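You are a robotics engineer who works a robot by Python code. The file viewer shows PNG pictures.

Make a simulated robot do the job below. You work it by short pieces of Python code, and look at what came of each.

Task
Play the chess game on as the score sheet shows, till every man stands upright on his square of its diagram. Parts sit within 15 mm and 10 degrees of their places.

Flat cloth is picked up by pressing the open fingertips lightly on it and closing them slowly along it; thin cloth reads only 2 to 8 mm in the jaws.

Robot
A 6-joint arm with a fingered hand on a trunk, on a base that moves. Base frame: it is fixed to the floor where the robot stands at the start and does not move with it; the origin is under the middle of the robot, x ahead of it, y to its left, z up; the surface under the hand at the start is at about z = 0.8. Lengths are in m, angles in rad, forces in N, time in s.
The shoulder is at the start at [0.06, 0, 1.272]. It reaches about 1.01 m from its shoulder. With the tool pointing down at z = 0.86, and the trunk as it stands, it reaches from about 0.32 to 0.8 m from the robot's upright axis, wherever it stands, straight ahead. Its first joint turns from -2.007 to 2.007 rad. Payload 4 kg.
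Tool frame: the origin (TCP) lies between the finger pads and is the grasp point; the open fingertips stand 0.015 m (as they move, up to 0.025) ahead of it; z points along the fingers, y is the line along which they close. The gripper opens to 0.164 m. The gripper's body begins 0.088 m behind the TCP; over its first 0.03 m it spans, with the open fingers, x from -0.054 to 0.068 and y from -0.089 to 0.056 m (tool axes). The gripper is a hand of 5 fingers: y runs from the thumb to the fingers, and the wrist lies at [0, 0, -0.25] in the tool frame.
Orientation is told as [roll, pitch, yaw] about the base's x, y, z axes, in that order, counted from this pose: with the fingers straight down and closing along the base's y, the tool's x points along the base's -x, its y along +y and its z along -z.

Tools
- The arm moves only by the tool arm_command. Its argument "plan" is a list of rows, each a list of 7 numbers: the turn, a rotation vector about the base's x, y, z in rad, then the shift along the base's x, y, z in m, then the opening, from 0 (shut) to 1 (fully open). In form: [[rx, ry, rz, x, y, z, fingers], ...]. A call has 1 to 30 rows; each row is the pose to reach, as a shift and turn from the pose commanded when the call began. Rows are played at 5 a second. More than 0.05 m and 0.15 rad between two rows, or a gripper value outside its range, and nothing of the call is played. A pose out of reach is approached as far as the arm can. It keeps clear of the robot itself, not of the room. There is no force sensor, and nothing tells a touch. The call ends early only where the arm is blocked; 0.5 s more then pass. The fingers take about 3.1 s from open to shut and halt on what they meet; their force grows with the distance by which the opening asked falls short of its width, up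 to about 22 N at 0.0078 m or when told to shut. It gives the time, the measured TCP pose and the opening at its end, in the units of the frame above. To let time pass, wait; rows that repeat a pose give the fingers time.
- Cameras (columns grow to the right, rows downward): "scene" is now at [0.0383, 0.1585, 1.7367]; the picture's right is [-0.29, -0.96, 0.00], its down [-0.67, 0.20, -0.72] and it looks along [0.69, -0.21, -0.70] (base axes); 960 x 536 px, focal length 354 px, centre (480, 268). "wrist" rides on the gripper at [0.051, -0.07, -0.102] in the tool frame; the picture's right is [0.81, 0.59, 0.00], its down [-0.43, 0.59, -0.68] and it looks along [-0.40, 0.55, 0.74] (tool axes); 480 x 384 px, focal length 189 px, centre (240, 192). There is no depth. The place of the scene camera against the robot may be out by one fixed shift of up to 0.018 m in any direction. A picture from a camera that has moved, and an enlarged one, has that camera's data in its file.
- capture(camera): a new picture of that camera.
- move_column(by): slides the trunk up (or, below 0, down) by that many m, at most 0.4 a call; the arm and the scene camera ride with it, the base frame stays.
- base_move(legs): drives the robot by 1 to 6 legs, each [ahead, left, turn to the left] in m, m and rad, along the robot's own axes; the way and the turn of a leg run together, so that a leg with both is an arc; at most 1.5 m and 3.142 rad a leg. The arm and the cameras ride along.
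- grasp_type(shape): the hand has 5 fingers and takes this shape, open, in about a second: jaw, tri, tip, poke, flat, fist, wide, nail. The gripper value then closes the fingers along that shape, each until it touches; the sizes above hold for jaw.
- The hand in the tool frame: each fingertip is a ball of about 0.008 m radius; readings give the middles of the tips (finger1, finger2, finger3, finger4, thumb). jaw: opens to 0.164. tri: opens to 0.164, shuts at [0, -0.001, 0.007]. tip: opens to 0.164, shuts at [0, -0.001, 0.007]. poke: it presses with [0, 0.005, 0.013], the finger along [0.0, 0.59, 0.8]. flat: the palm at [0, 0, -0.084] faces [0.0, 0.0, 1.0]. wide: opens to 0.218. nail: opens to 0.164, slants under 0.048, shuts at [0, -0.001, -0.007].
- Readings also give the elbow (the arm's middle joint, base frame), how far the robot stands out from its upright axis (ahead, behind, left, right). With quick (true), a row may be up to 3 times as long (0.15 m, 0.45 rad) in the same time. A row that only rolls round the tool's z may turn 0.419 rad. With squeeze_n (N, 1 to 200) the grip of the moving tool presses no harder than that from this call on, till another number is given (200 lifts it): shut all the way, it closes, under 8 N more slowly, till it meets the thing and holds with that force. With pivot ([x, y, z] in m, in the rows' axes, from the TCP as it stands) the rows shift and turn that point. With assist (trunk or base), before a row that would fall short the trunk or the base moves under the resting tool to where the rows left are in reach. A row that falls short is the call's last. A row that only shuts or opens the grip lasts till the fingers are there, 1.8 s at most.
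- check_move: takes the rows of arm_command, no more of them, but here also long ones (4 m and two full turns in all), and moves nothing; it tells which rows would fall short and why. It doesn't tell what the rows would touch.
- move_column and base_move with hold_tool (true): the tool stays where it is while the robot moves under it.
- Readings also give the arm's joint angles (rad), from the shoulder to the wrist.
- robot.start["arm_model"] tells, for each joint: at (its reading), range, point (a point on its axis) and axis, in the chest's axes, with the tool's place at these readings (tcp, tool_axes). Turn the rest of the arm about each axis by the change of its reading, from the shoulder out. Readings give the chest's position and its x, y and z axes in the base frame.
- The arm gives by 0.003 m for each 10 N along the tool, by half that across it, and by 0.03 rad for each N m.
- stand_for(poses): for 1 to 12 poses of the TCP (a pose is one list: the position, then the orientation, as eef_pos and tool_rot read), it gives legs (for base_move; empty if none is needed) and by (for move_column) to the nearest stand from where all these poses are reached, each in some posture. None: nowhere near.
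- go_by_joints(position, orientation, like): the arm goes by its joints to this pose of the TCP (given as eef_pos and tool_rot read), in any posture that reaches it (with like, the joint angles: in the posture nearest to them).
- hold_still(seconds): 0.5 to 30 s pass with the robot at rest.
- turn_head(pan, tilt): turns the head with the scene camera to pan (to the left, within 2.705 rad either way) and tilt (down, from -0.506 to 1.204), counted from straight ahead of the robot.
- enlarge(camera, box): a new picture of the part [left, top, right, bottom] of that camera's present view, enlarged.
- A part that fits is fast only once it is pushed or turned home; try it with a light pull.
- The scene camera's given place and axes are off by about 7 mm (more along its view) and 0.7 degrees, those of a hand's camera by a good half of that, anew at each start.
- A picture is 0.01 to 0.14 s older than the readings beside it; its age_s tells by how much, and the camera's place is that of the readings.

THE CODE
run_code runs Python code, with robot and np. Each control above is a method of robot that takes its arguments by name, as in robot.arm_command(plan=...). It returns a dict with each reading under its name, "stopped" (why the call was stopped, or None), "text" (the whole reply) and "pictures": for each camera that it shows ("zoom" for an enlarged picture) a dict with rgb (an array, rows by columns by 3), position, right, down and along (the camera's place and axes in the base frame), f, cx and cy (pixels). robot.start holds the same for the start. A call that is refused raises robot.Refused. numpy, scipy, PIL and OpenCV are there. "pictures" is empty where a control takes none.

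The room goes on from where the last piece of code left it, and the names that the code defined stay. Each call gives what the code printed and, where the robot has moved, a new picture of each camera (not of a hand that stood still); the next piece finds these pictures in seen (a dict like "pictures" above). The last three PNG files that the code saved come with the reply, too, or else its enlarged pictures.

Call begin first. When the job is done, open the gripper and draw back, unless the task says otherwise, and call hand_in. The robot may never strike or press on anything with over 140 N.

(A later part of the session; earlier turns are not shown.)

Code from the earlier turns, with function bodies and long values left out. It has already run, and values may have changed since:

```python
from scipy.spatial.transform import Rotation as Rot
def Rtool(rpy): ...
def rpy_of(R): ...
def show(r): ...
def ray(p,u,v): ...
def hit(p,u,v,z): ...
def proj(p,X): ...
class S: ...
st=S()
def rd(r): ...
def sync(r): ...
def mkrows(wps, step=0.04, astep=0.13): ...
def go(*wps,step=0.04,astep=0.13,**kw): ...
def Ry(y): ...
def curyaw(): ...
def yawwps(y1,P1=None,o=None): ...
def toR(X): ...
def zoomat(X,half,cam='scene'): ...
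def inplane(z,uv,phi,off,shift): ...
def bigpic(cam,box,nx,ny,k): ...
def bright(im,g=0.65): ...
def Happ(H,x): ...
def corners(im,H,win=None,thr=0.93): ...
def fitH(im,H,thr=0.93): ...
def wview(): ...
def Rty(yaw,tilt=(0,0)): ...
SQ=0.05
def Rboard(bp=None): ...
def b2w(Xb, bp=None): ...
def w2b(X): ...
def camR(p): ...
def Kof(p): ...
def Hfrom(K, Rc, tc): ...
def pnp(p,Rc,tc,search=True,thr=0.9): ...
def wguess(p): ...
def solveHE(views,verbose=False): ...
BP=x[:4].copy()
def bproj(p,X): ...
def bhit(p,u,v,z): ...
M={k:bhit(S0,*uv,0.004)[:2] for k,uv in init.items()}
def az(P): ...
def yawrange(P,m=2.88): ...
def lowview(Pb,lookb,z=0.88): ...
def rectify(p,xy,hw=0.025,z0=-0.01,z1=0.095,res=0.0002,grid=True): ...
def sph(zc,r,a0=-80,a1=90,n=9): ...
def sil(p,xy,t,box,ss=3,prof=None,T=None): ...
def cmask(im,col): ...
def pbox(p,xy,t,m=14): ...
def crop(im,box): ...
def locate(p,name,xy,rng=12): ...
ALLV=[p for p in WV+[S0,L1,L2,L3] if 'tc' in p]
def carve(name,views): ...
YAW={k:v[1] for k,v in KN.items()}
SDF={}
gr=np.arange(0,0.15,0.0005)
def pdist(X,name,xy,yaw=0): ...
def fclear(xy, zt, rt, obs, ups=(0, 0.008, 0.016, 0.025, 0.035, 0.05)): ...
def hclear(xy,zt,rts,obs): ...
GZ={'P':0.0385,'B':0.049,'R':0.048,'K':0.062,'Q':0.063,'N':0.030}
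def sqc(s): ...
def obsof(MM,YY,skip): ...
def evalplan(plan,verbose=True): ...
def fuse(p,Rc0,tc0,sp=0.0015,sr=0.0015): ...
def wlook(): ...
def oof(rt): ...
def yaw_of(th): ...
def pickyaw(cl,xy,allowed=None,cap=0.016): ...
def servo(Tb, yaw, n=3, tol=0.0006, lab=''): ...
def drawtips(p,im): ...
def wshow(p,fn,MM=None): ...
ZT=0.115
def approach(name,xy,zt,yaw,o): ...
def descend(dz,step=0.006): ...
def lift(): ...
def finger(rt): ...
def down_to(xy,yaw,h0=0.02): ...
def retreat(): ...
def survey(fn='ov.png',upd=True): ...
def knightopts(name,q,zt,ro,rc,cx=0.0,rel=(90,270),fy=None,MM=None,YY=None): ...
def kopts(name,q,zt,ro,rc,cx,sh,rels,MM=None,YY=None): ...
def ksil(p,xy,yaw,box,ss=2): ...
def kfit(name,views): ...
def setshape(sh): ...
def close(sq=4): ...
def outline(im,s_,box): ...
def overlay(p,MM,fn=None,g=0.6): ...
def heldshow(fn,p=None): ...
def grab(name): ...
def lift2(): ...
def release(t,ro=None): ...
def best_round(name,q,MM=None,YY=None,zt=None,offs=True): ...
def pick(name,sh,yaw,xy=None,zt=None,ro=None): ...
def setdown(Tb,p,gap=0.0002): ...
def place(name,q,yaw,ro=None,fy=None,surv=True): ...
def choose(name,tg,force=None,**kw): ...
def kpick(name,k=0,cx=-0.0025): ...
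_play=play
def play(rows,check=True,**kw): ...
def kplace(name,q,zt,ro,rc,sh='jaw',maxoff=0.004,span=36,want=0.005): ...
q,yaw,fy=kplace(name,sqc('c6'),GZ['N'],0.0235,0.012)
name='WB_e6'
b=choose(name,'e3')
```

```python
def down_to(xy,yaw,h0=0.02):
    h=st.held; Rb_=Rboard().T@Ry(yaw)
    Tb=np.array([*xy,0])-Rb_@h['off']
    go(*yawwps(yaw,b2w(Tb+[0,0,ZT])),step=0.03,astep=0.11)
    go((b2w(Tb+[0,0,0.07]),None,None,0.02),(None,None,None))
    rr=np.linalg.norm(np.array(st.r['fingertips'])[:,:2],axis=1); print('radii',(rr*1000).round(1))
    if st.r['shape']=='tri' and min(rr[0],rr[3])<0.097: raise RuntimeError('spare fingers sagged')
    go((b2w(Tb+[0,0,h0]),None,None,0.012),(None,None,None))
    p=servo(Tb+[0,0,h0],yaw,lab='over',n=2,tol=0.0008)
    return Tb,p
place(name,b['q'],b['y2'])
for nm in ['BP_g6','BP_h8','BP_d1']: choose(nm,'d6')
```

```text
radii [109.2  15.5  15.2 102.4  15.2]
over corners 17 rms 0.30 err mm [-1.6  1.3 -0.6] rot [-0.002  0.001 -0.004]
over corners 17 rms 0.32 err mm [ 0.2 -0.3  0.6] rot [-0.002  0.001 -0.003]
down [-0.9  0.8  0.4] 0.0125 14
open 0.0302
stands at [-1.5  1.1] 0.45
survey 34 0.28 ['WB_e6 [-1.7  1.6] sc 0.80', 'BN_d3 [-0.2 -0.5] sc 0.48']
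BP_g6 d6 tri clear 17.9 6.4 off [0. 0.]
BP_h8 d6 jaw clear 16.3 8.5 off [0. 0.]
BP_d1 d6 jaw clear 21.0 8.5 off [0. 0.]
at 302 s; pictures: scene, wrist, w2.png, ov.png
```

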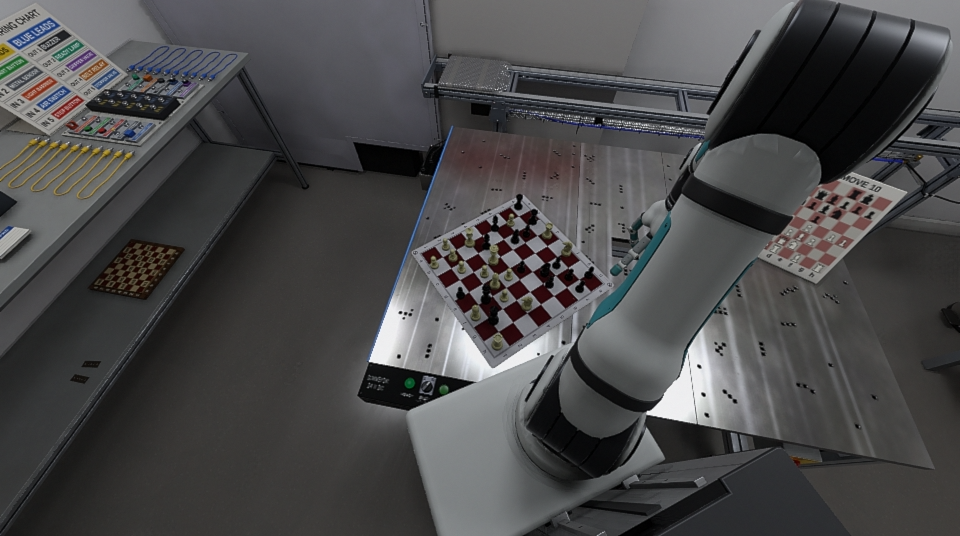

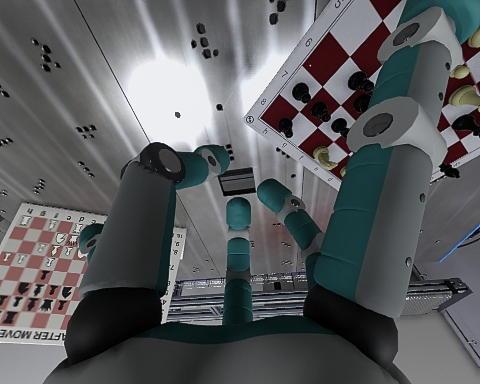

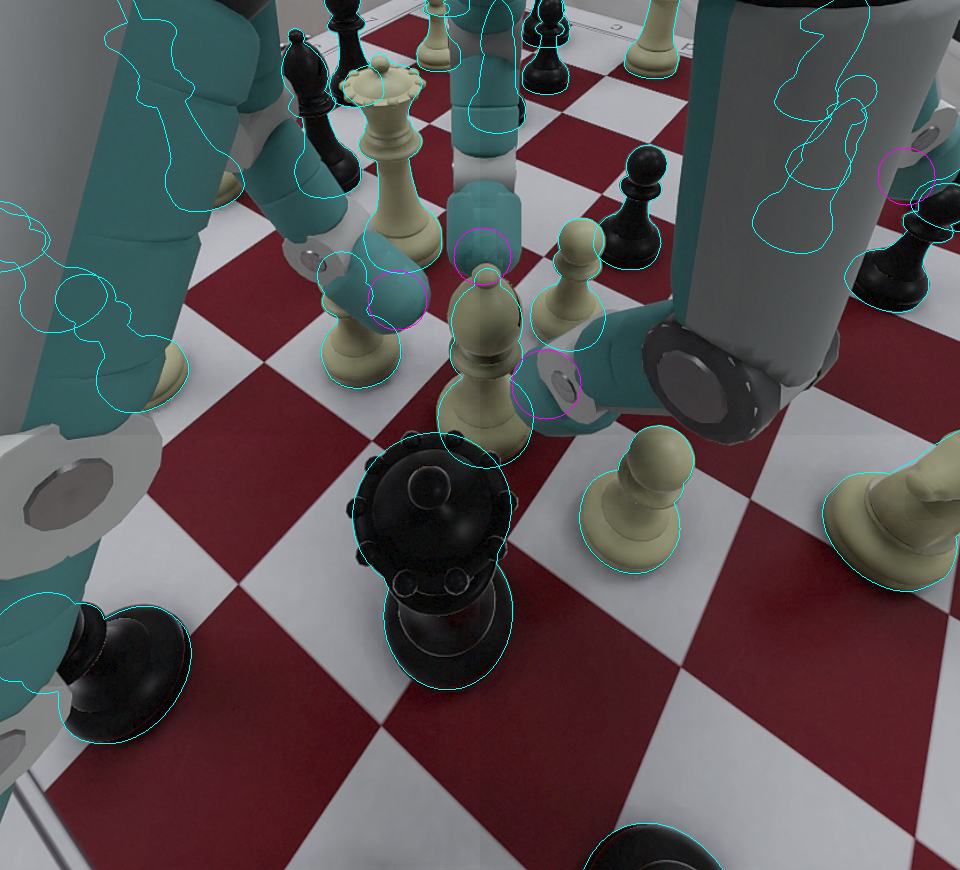

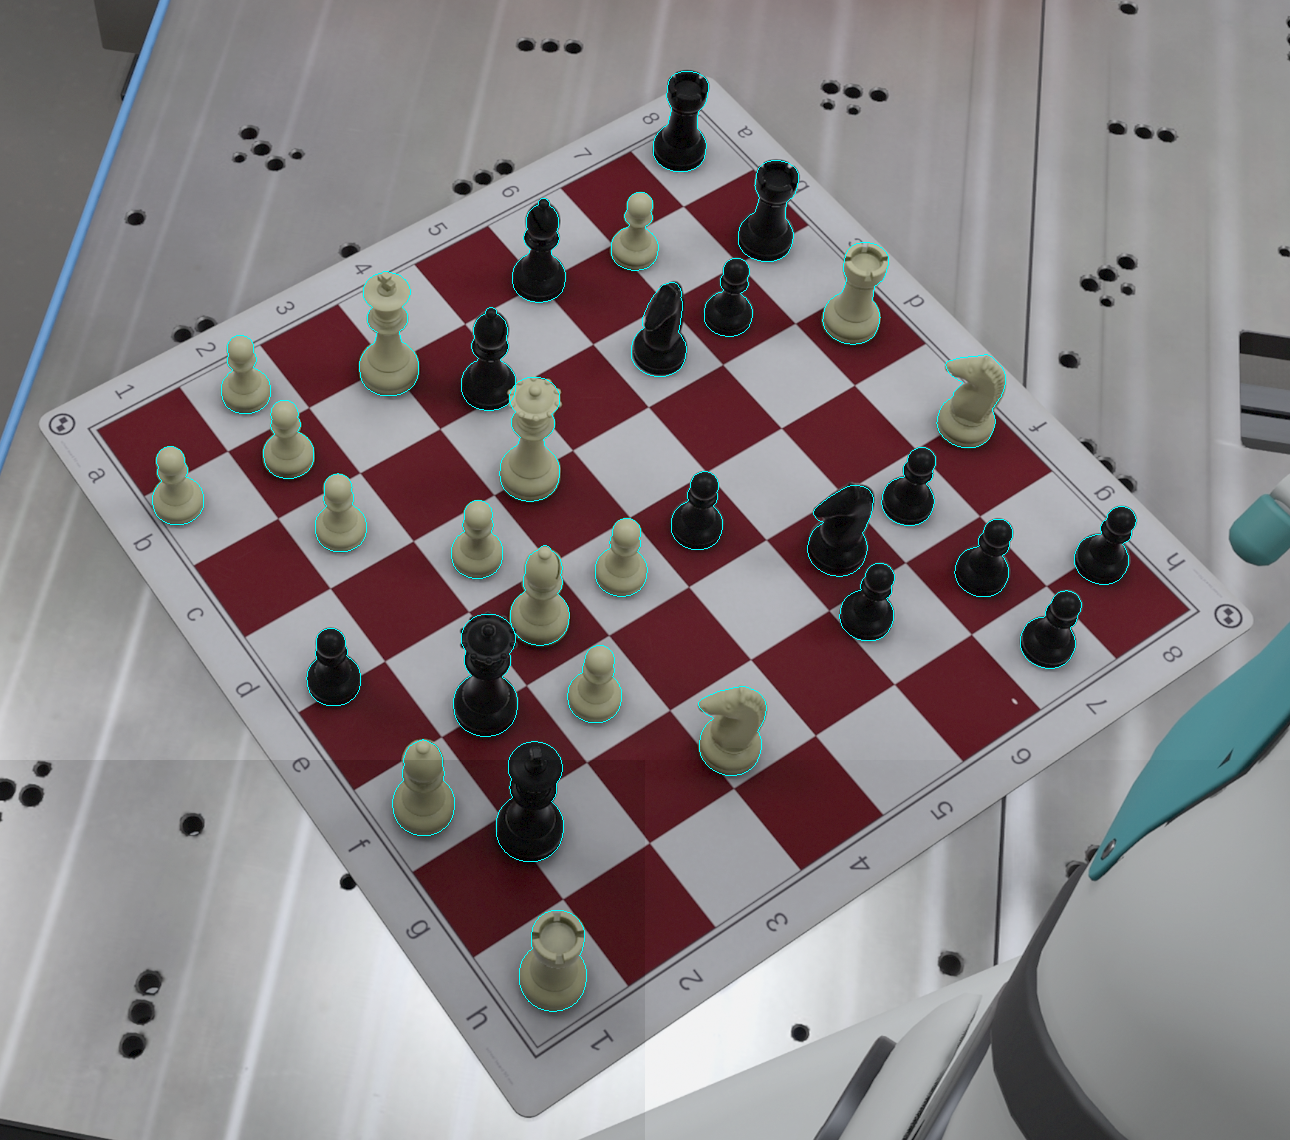

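```python
def simplan(plan):
    MM=dict(M);YY=dict(YAW)
    for nm,tg in plan:
        q=sqc(tg) if isinstance(tg,str) else np.array(tg)*SQ
        if nm[1]=='N':
            kopts(nm,q,0.044,0.0235,0.012,-0.0025,'jaw',(180,),MM,YY); YY[nm]=np.pi/2 if nm[0]=='W' else -np.pi/2
        else:
            res=best_round(nm,q,MM,YY,offs=False); print(nm,tg,{k:(float(round(v['c1']*1000,1)),float(round(v['c2']*1000,1))) for k,v in res.items()})
        MM[nm]=q
PLAN2=[('BP_d1','d6'),('WN_e8','c3'),('BB_b4','e7'),('WQ','d2'),('BP_h8',(3.1,4.1)),('BK','g8'),('BR_b8','f8'),('WK','c1'),('WR_c8','d1'),('BB_a6','e6'),('WN_g4',(7.3,1.9)),('WP_b1','g4'),('BP_g6','a6'),('WP_b7','h4'),('BP_h8','b5'),('BQ',(0.8,3.1)),('WN_g4','e2'),('BQ','d7')]
simplan(PLAN2)
```

```text
BP_d1 d6 {'jaw': (21.0, 8.5), 'tri': (10.9, 6.4)}
WN_e8 jaw z 0.044 rel 180 pick [19, 21, 24, 25, 22] place [3, 7, 6, 2, -2, -5, -8, -8, -8, -7, -5, -1, 3]
BB_b4 e7 {'jaw': (2.0, 15.5), 'tri': (9.2, 17.2)}
WQ d2 {'jaw': (16.4, 16.3), 'tri': (16.8, 16.0)}
BP_h8 (3.1, 4.1) {'jaw': (16.3, 22.5), 'tri': (15.3, 14.0)}
BK g8 {'jaw': (12.8, 20.7), 'tri': (19.7, 16.3)}
BR_b8 f8 {'jaw': (18.8, 5.7), 'tri': (16.6, 12.3)}
WK c1 {'jaw': (29.7, 15.5), 'tri': (23.2, 13.9)}
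WR_c8 d1 {'jaw': (26.6, -1.8), 'tri': (16.5, 4.2)}
BB_a6 e6 {'jaw': (22.9, 6.7), 'tri': (24.8, 9.5)}
WN_g4 jaw z 0.044 rel 180 pick [29, 27, 24, 23, 22] place [18, 21, 23, 20, 17, 14, 12, 11, 11, 11, 13, 15, 18]
WP_b1 g4 {'jaw': (13.5, 30.0), 'tri': (16.8, 28.3)}
BP_g6 a6 {'jaw': (2.0, 12.0), 'tri': (3.3, 23.0)}
WP_b7 h4 {'jaw': (12.0, 13.9), 'tri': (17.2, 23.3)}
BP_h8 b5 {'jaw': (22.5, 22.7), 'tri': (15.0, 16.6)}
BQ (0.8, 3.1) {'jaw': (11.9, 30.0), 'tri': (16.0, 30.0)}
WN_g4 jaw z 0.044 rel 180 pick [17, 14, 12, 11, 11] place [-8, -10, -10, -10, -10, -8, -5, -1, 3, 4, -1, -5, -8]
BQ d7 {'jaw': (30.0, 14.7), 'tri': (30.0, 14.7)}
at 302 s; pictures: none, as the robot has not moved
```

```python
def heldcheck():
    # how well the held man fills its expected outline
    p=st.w; h=st.held; t=h['name'][1]
    X=p['Tt']+p['Rt']@h['off']; T=p['Rt']@h['Rrel']
    q=dict(p); q['Rc']=T.T@p['Rc']; q['tc']=T.T@(p['tc']-X)
    d,sc=locate(q,h['name'],np.zeros(2),20); return d,sc
def full(name,tg,force=None,**kw):
    b=choose(name,tg,force,**kw); assert min(b['c1'],b['c2'])>0.003
    pick(name,b['sh'],b['y1'],zt=b['zt'])
    d,sc=heldcheck(); print('in hand',(d*1000).round(1),round(float(sc),2))
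    if np.linalg.norm(d)>0.004: raise RuntimeError('look at the grip')
    place(name,b['q'],b['y2'])
full('BP_d1','d6')
```

```text
BP_d1 d6 jaw clear 21.0 8.5 off [0. 0.]
hover corners 6 rms 0.19 err mm [-1.7  0.9  1. ] rot [-0.003 -0.003 -0.005]
hover corners 6 rms 0.18 err mm [-0.2 -0.1 -0.5] rot [-0.005 -0.004 -0.005]
seen at [-0.1  0.2] 0.47
grip corners 6 rms 0.17 err mm [ 0.2 -1.6 -2.2] rot [-0.004 -0.004 -0.005]
grip corners 5 rms 0.20 err mm [-0.7  1.1  0.8] rot [-0.003 -0.004 -0.005]
closed t 313.9 width 0.01 radii [13.  12.  12.7 13.2 12.9] z [6.7 7.3 6.8 7.2 6.2]
lifted 0.0095 [13.  11.5 12.8 13.2 13.5]
in hand [ 0.6 -0.1] 0.16
radii [12.5 12.  11.8 11.3 13.1]
over corners 10 rms 0.25 err mm [-2.6  0.6 -0.1] rot [-0.002  0.002 -0.002]
over corners 10 rms 0.25 err mm [ 1.  -0.1 -0.2] rot [-0.002  0.003 -0.002]
over corners 9 rms 0.25 err mm [-0.4  0.  -0.1] rot [-0.002  0.002 -0.002]
down [-0.1  0.3  0.8] 0.0096 8
down [ 0.1 -0.1 -0.3]
open 0.0259
stands at [-2.1 -2.3] 0.21
survey 33 0.29 ['BN_d3 [-0.2 -0.5] sc 0.48', 'BP_d1 [-2.3 -2.4] sc 0.74']
at 332 s; pictures: scene, wrist, h.png, w2.png, ov.png
```

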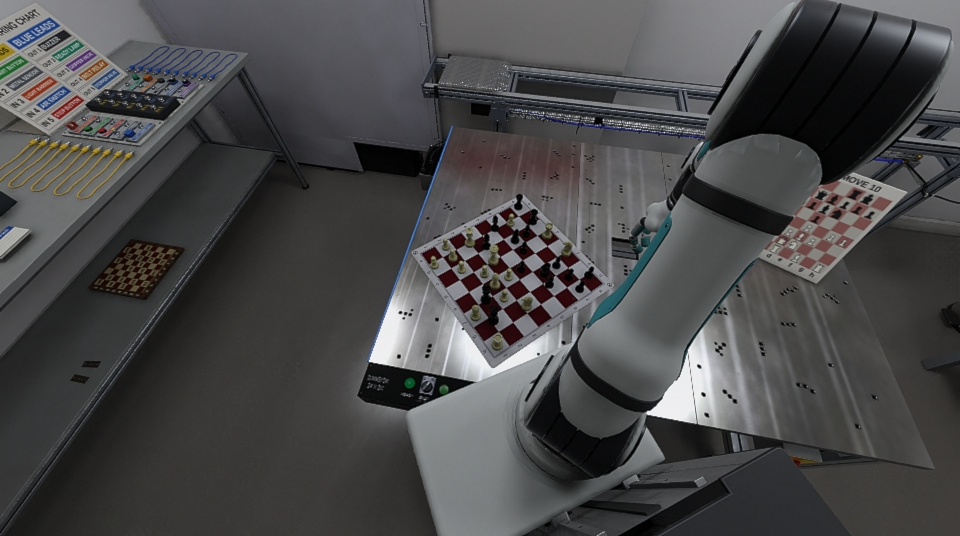

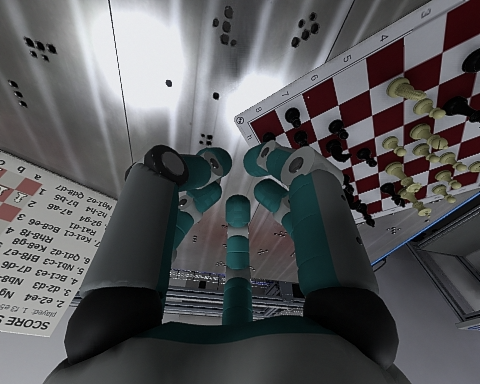

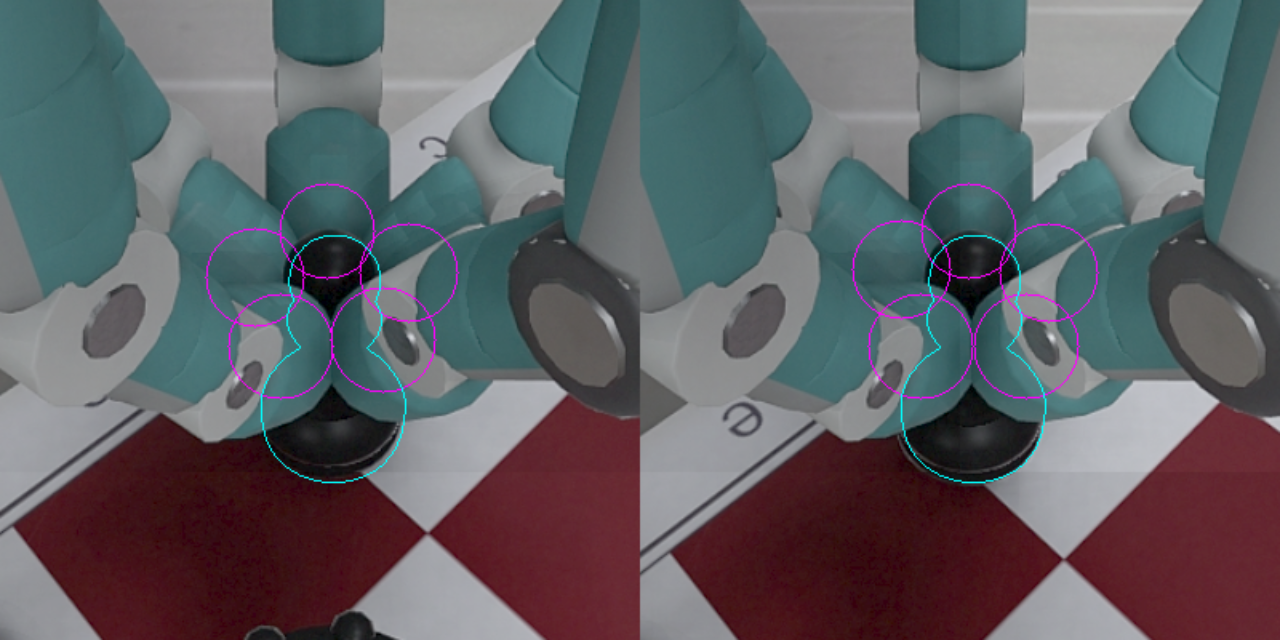

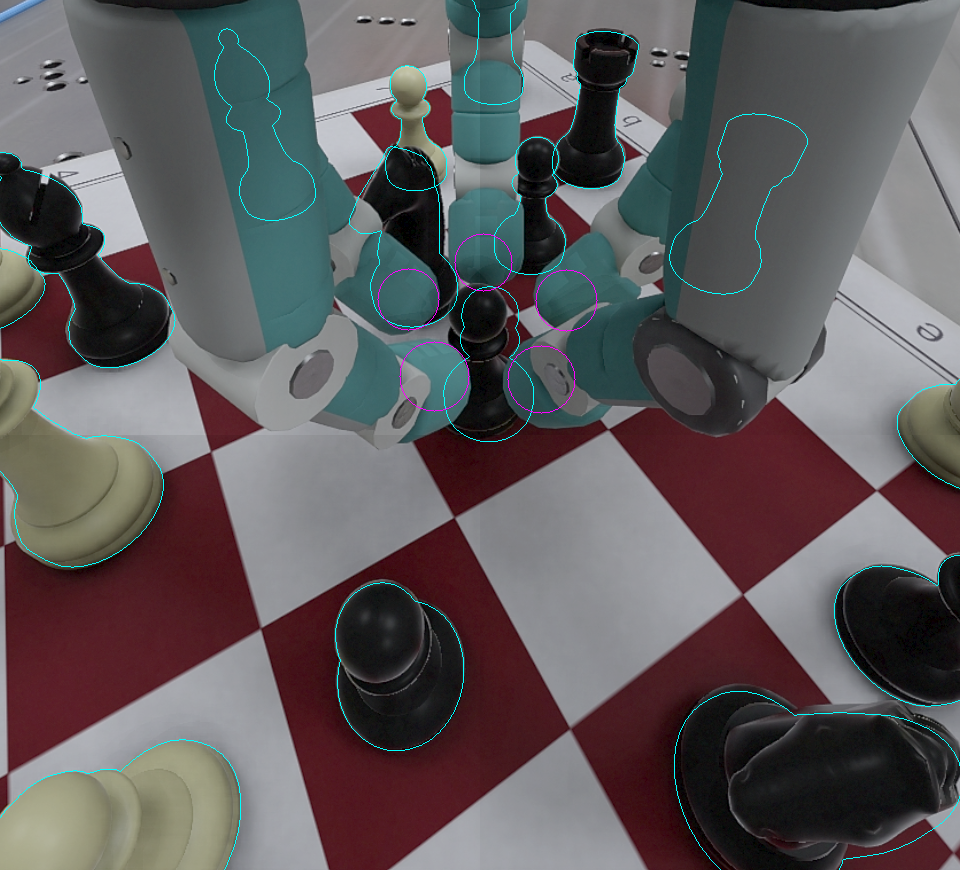

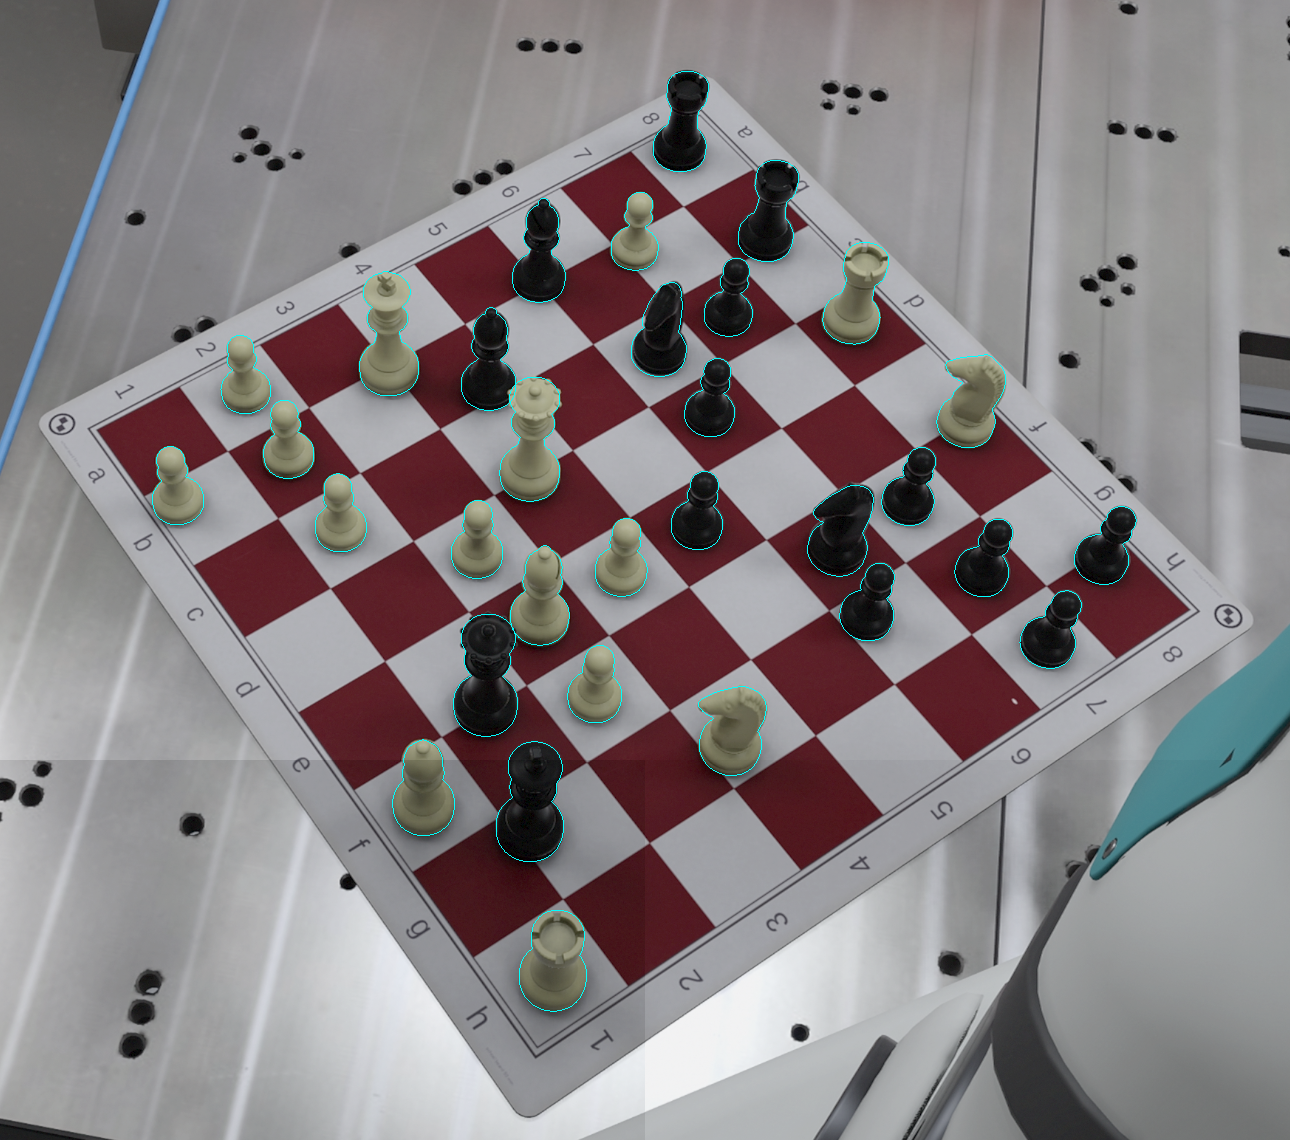

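```python
M['WN_e8'],YAW['WN_e8']=kfit('WN_e8',ALLV+[st.s])
name='WN_e8'; kpick(name); d,sc=heldcheck(); print('in hand',(d*1000).round(1),round(float(sc),2))
q,yaw,fy=kplace(name,sqc('c3'),GZ['N'],0.0235,0.012)
```

```text
WN_e8 10 [ 0.74 -0.32] -147.2 -> -147.2
yaw -0.7916204206469999 -5.105308782700153 0.6546912172998471 clear 0.022036999988956738
hover corners 6 rms 0.14 err mm [-0.9  0.2  1.1] rot [-0.008  0.001 -0.001]
hover corners 6 rms 0.12 err mm [-0.1 -0.6 -0.3] rot [ 0.001 -0.003 -0.001]
hover corners 7 rms 0.12 err mm [-0.6  0.8  0.1] rot [ 0.    -0.003 -0.001]
hover corners 6 rms 0.15 err mm [ 0.4 -0.1 -1. ] rot [ 0.001 -0.003 -0.001]
seen at [-0.5 -0.3] 0.93
grip corners 7 rms 0.16 err mm [ 0.   0.5 -0.8] rot [ 0.    -0.003 -0.001]
grip corners 7 rms 0.16 err mm [ 0.   0.1 -0.7] rot [ 0.    -0.003 -0.   ]
closed t 342.7 width 0.0161 radii [13.1 17.8 16.3 12.1 16.7] z [7.  6.7 6.9 6.3 5.2]
lifted 0.017 [13.1 18.5 17.  12.1 16.7]
in hand [0.6 1.4] 0.72
knight place: clear 7.2 dyaw -28 off [0 0]
at 344 s; pictures: scene, wrist, w1.png, h.png
```

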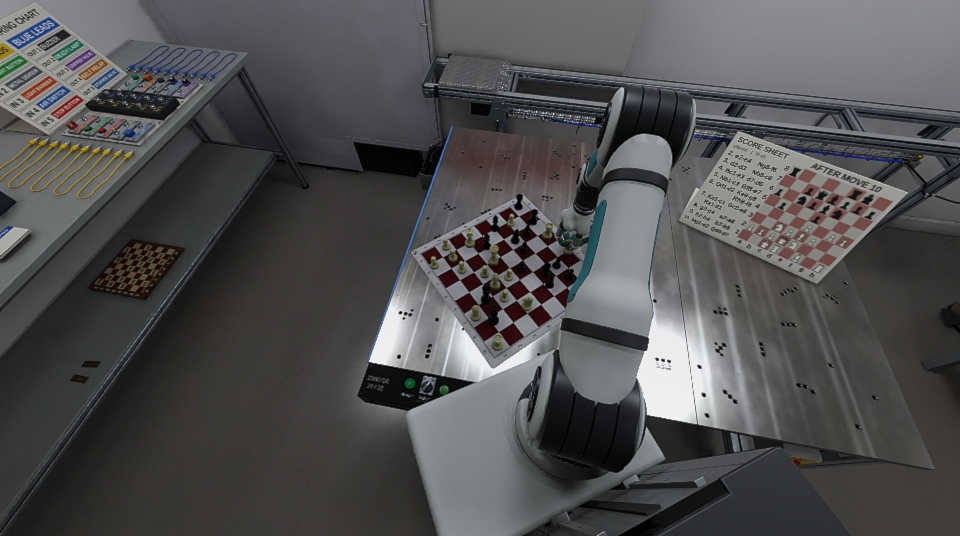

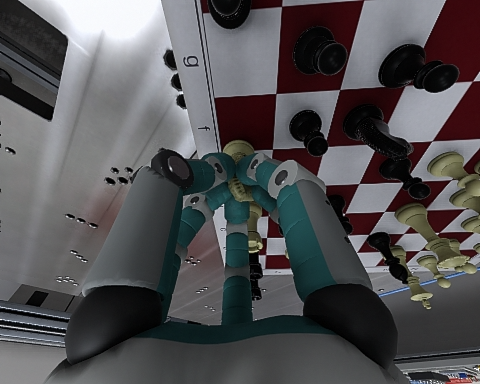

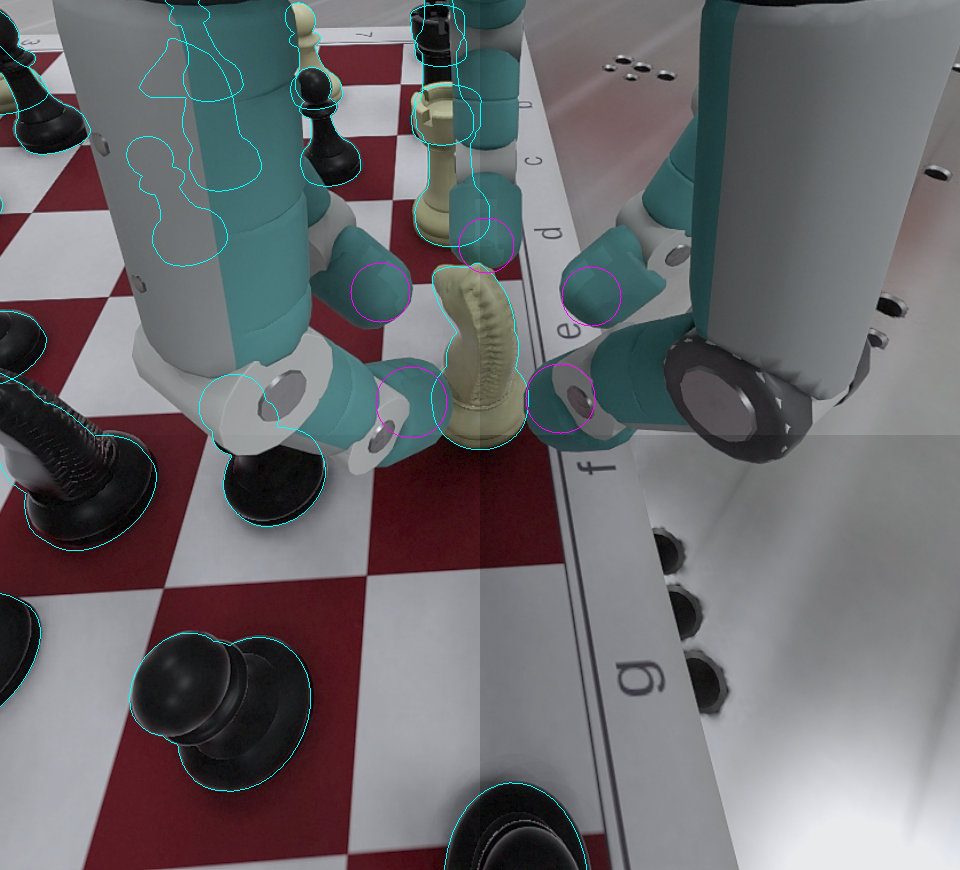

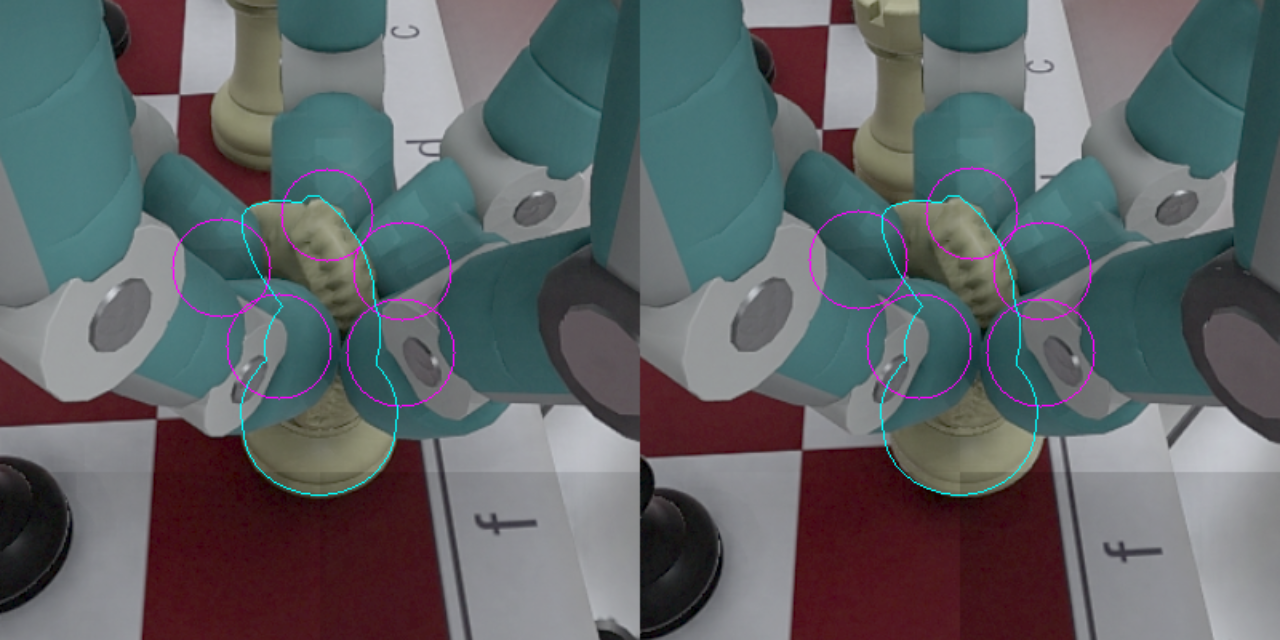

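```python
place(name,q,yaw,ro=0.0235,fy=fy)
```

```text
radii [12.5 17.  16.7 11.8 16.7]
over corners 10 rms 0.13 err mm [-1.3  0.1  0.4] rot [ 0.006 -0.002 -0.005]
over corners 9 rms 0.12 err mm [-0.4  0.4  0.3] rot [-0.001  0.001  0.003]
down [ 0.8 -0.6  1.2] 0.0171 8
down [ 1.  -0.6  0.2]
open 0.032
stands at [ 0.7 -0.7] 0.57
survey 32 0.3 ['BN_d3 [-0.2 -0.4] sc 0.48']
at 364 s; pictures: scene, wrist, w2.png, ov.png
```

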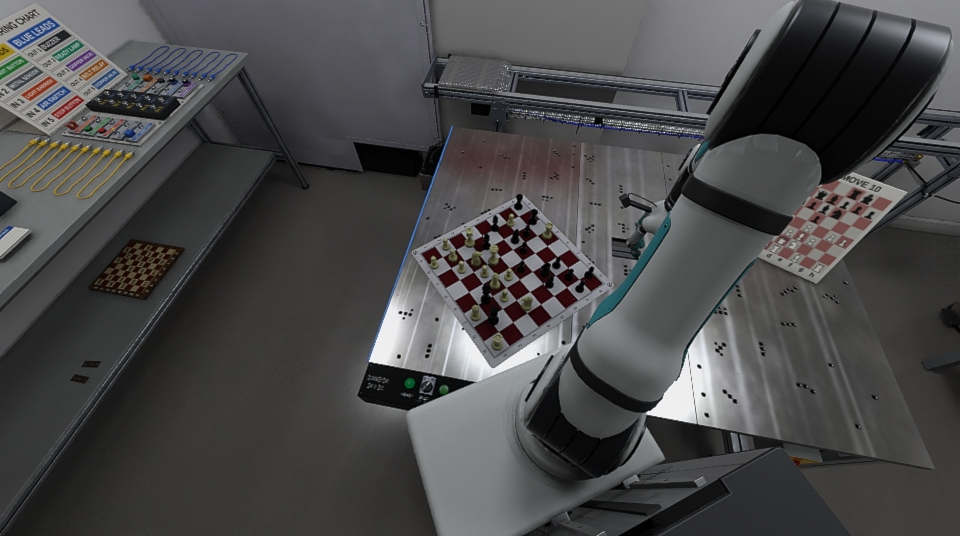

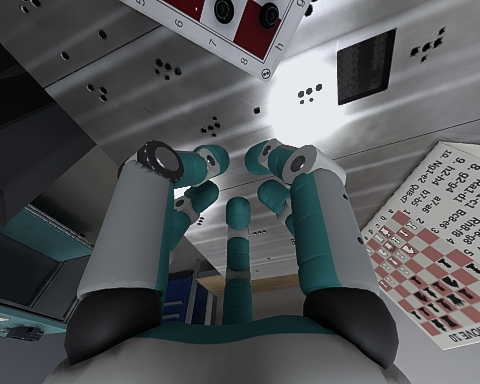

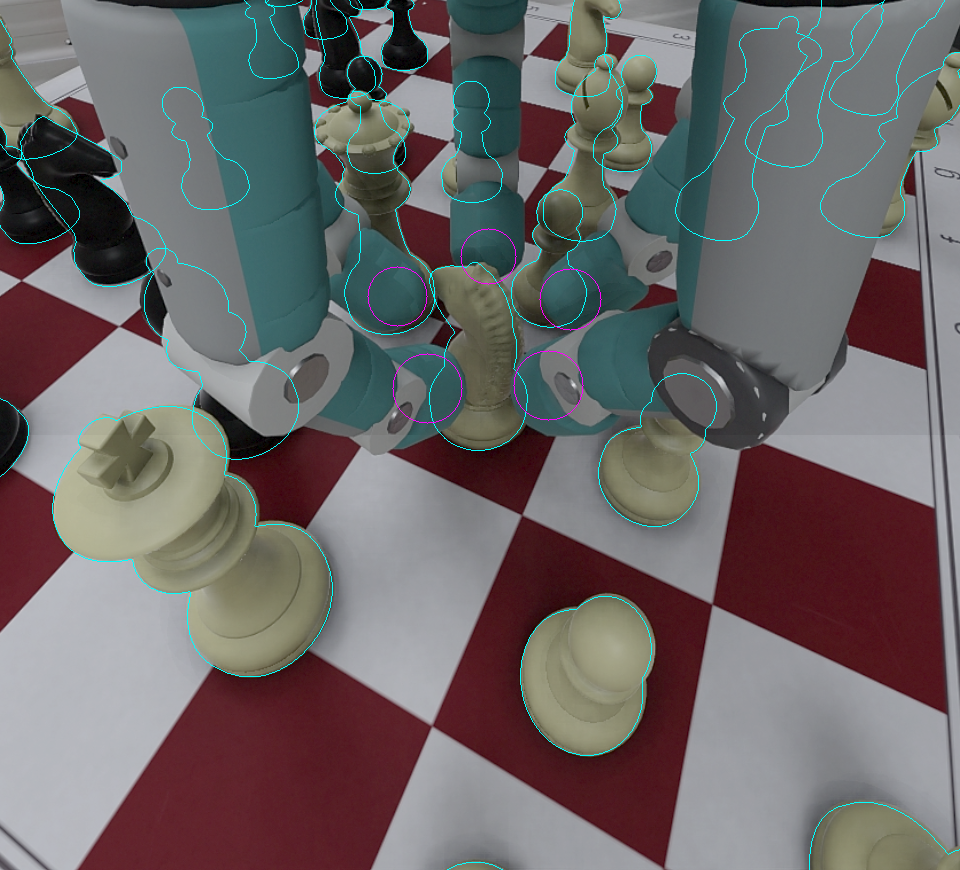

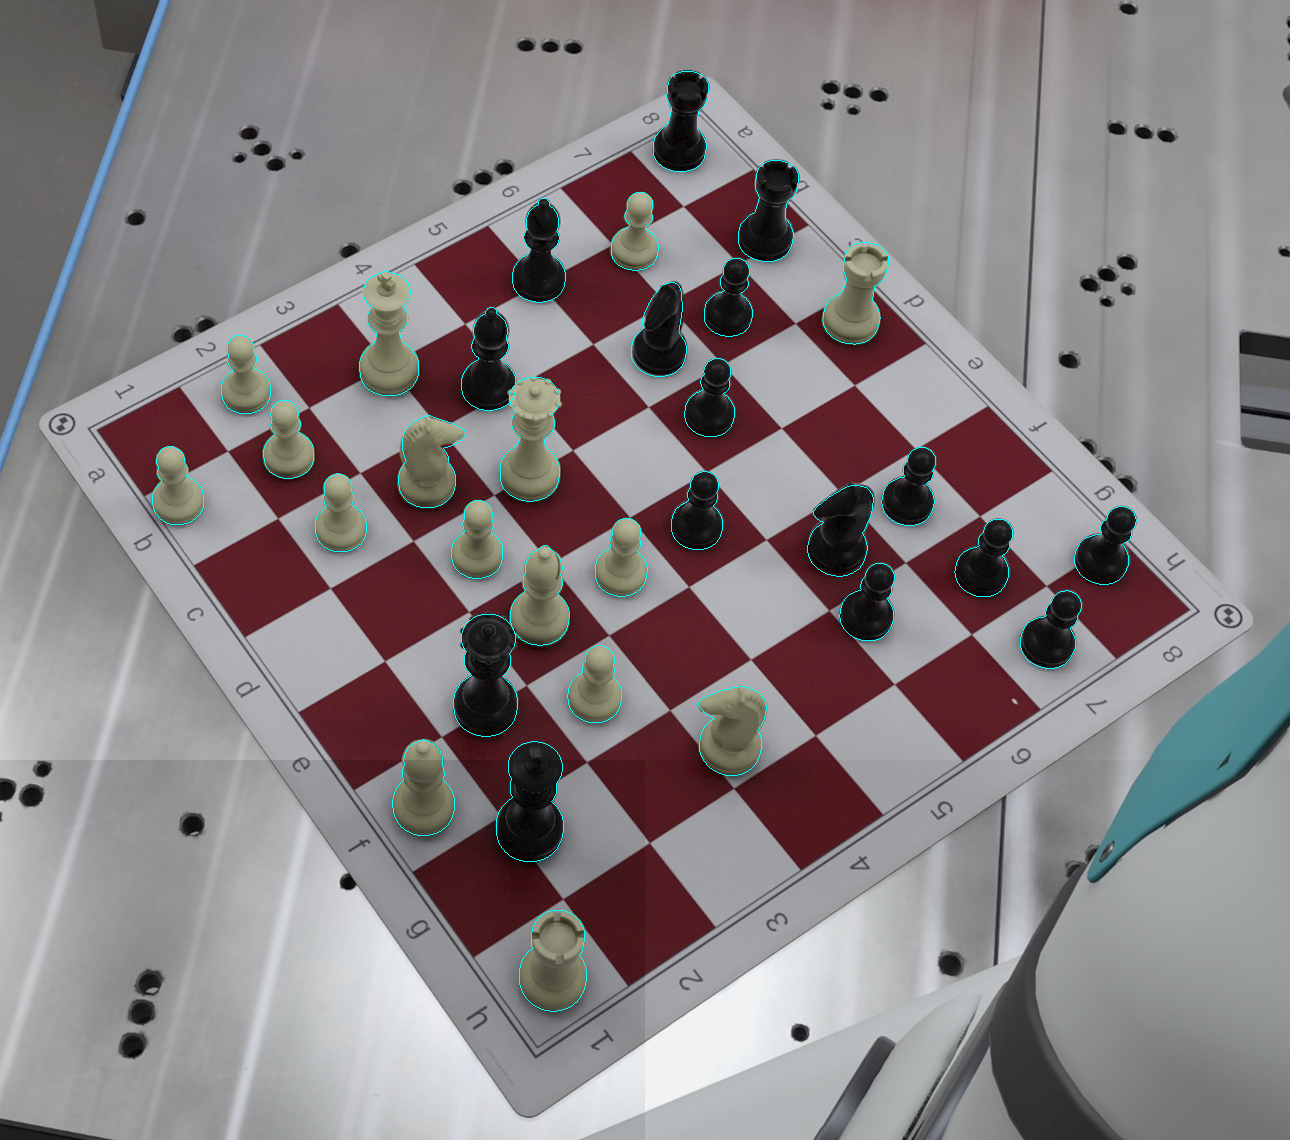

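```python
full('BB_a6','e7')
```

```text
BB_a6 e7 jaw clear 22.9 15.5 off [0. 0.]
hover corners 5 rms 0.26 err mm [-2.1  1.1  0.5] rot [-0.004  0.002 -0.002]
hover corners 4 rms 0.27 err mm [ 1.1 -1.1 -0.3] rot [-0.002  0.004 -0.003]
hover corners 4 rms 0.26 err mm [-1.   0.2 -0. ] rot [-0.002  0.004 -0.003]
hover corners 4 rms 0.26 err mm [ 0.2  0.1 -0.2] rot [-0.001  0.005 -0.003]
seen at [0.1 0.1] 0.49
grip corners 4 rms 0.28 err mm [-0.  -0.6 -1.2] rot [-0.001  0.004 -0.002]
grip corners 4 rms 0.27 err mm [0.7 0.7 1. ] rot [-0.001  0.003 -0.002]
closed t 375.1 width 0.0142 radii [14.6 15.3 15.2 15.5 14.9] z [6.2 6.7 7.3 7.4 6.1]
lifted 0.0142 [14.6 15.3 15.2 15.5 14.9]
in hand [-1.2  0.3] 0.15
radii [14.7 15.5 15.2 15.5 14.9]
over corners 10 rms 0.20 err mm [-1.5 -0.8 -0.4] rot [ 0.001  0.    -0.001]
over corners 10 rms 0.19 err mm [-0.9  0.3 -0.5] rot [ 0.002  0.    -0.001]
over corners 10 rms 0.21 err mm [0.5 0.7 0.7] rot [ 0.002 -0.    -0.001]
down [-1.4 -1.3 -0.2] 0.0149 10
open 0.0304
stands at [-0.5 -0.3] 0.22
survey 32 0.3 ['BN_d3 [-0.1 -0.4] sc 0.48']
at 392 s; pictures: scene, wrist, h.png, w2.png, ov.png
```

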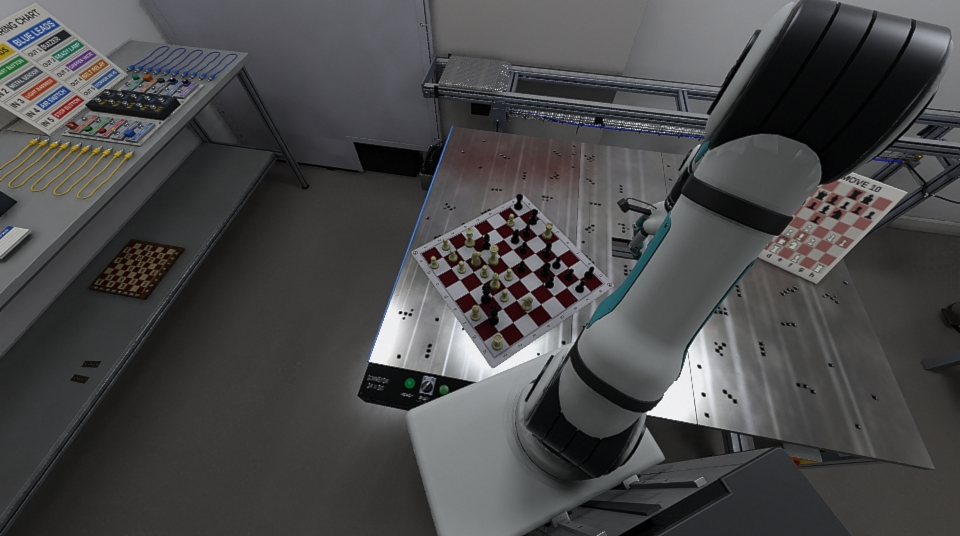

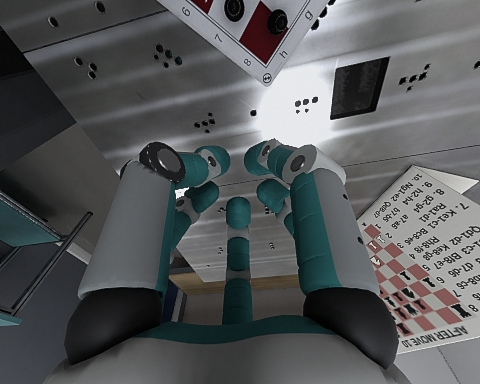

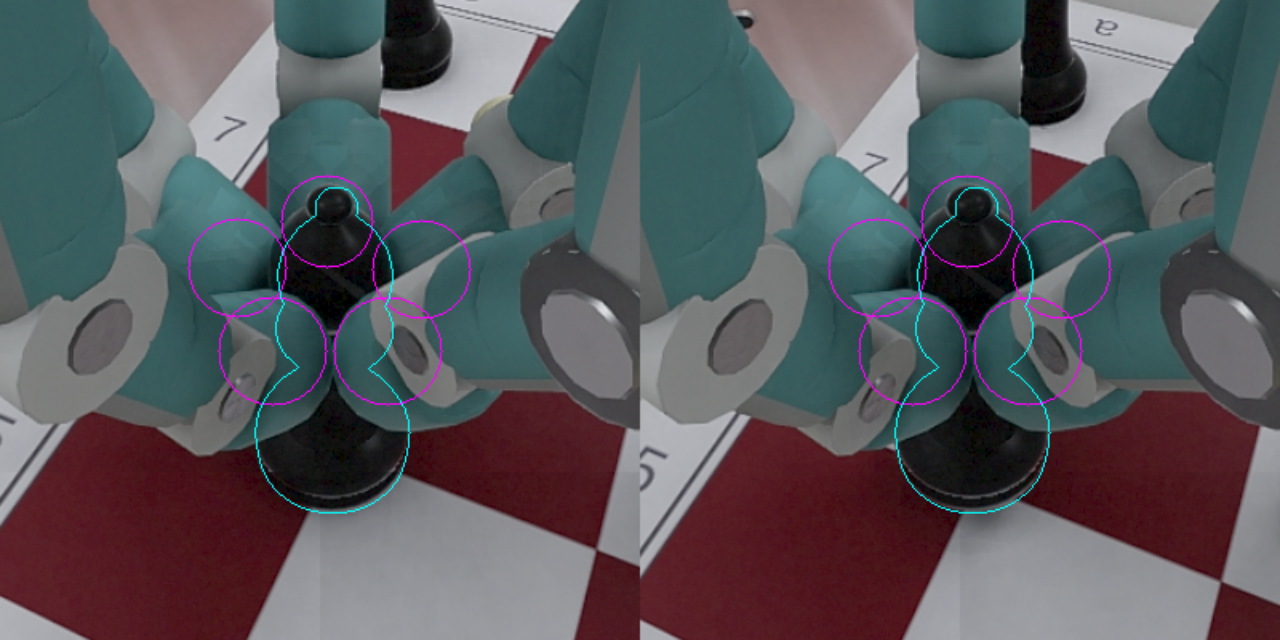

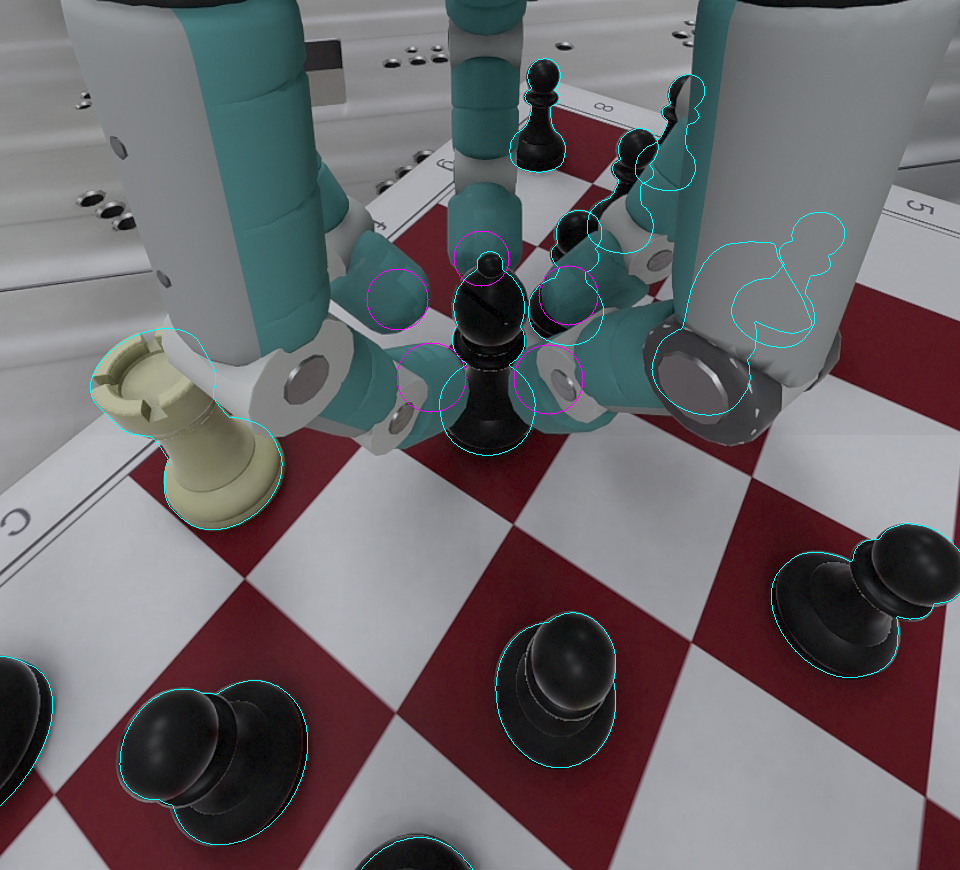

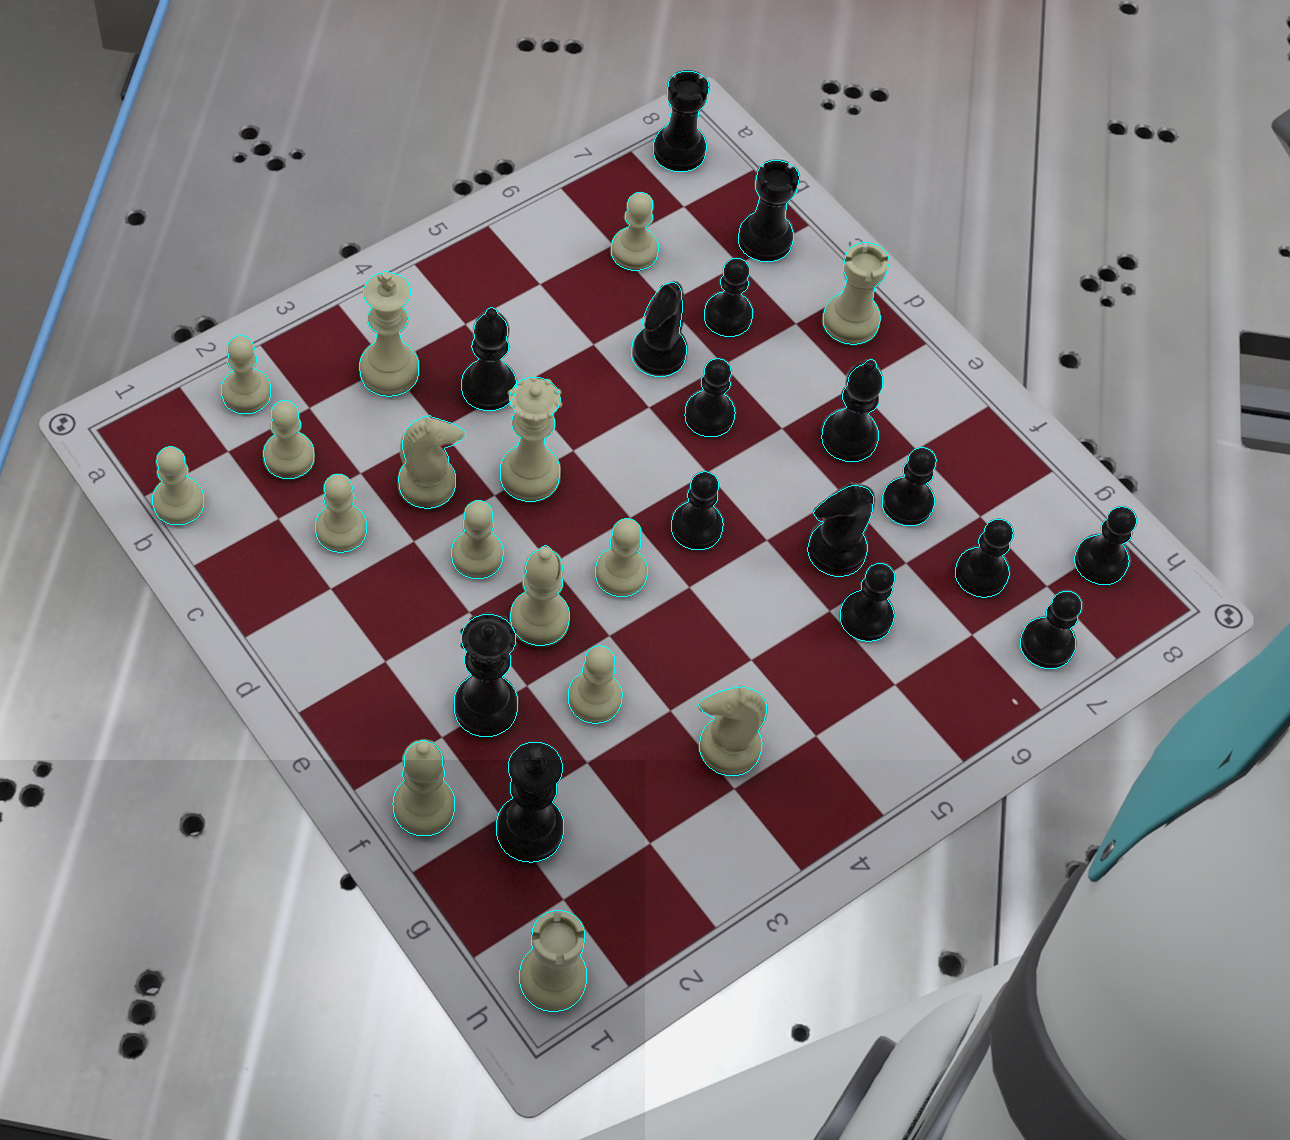

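```python
for t,zs in [('Q',range(55,68)),('K',range(54,67)),('R',range(36,54,2))]:
    print(t,[(z,float(round(gr[np.argmax(SDF[t][:,int(z*2)]>=0.008)]*1000,1))) for z in zs])
GZ['Q']=0.061; GZ['K']=0.060
name='WQ'; b=choose(name,'d2'); pick(name,b['sh'],b['y1']); print(heldcheck())
```

```text
Q [(55, 16.5), (56, 16.0), (57, 16.0), (58, 15.5), (59, 15.5), (60, 16.0), (61, 16.0), (62, 16.5), (63, 17.5), (64, 19.0), (65, 20.0), (66, 20.5), (67, 21.0)]
K [(54, 16.0), (55, 15.5), (56, 15.5), (57, 15.0), (58, 15.0), (59, 15.5), (60, 15.5), (61, 16.0), (62, 16.5), (63, 17.5), (64, 18.5), (65, 19.0), (66, 19.5)]
R [(36, 16.0), (38, 17.0), (40, 17.5), (42, 18.5), (44, 19.0), (46, 19.0), (48, 19.0), (50, 19.0), (52, 19.5)]
WQ d2 tri clear 16.6 15.4 off [0. 0.]
hover corners 13 rms 0.20 err mm [-2.4  0.1 -1.3] rot [ 0.004 -0.001 -0.004]
hover corners 13 rms 0.23 err mm [ 0.5 -0.4 -0.2] rot [ 0.003 -0.002 -0.004]
seen at [ 0.4 -0.3] 0.72
grip corners 14 rms 0.35 err mm [0.3 0.6 1.3] rot [ 0.004 -0.002 -0.004]
grip corners 14 rms 0.32 err mm [ 0.5 -0.3 -0.1] rot [ 0.004 -0.001 -0.004]
closed t 404.1 width 0.012 radii [105.5  15.2  15.2 104.8  11.3] z [-0.3  5.9  7.3 -0.5  7.1]
lifted 0.012 [103.2  15.2  15.2 102.2  11.3]
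(array([ 0.00364314, -0.00027103]), np.float32(0.31870064))
at 405 s; pictures: scene, wrist, w1.png, h.png
```

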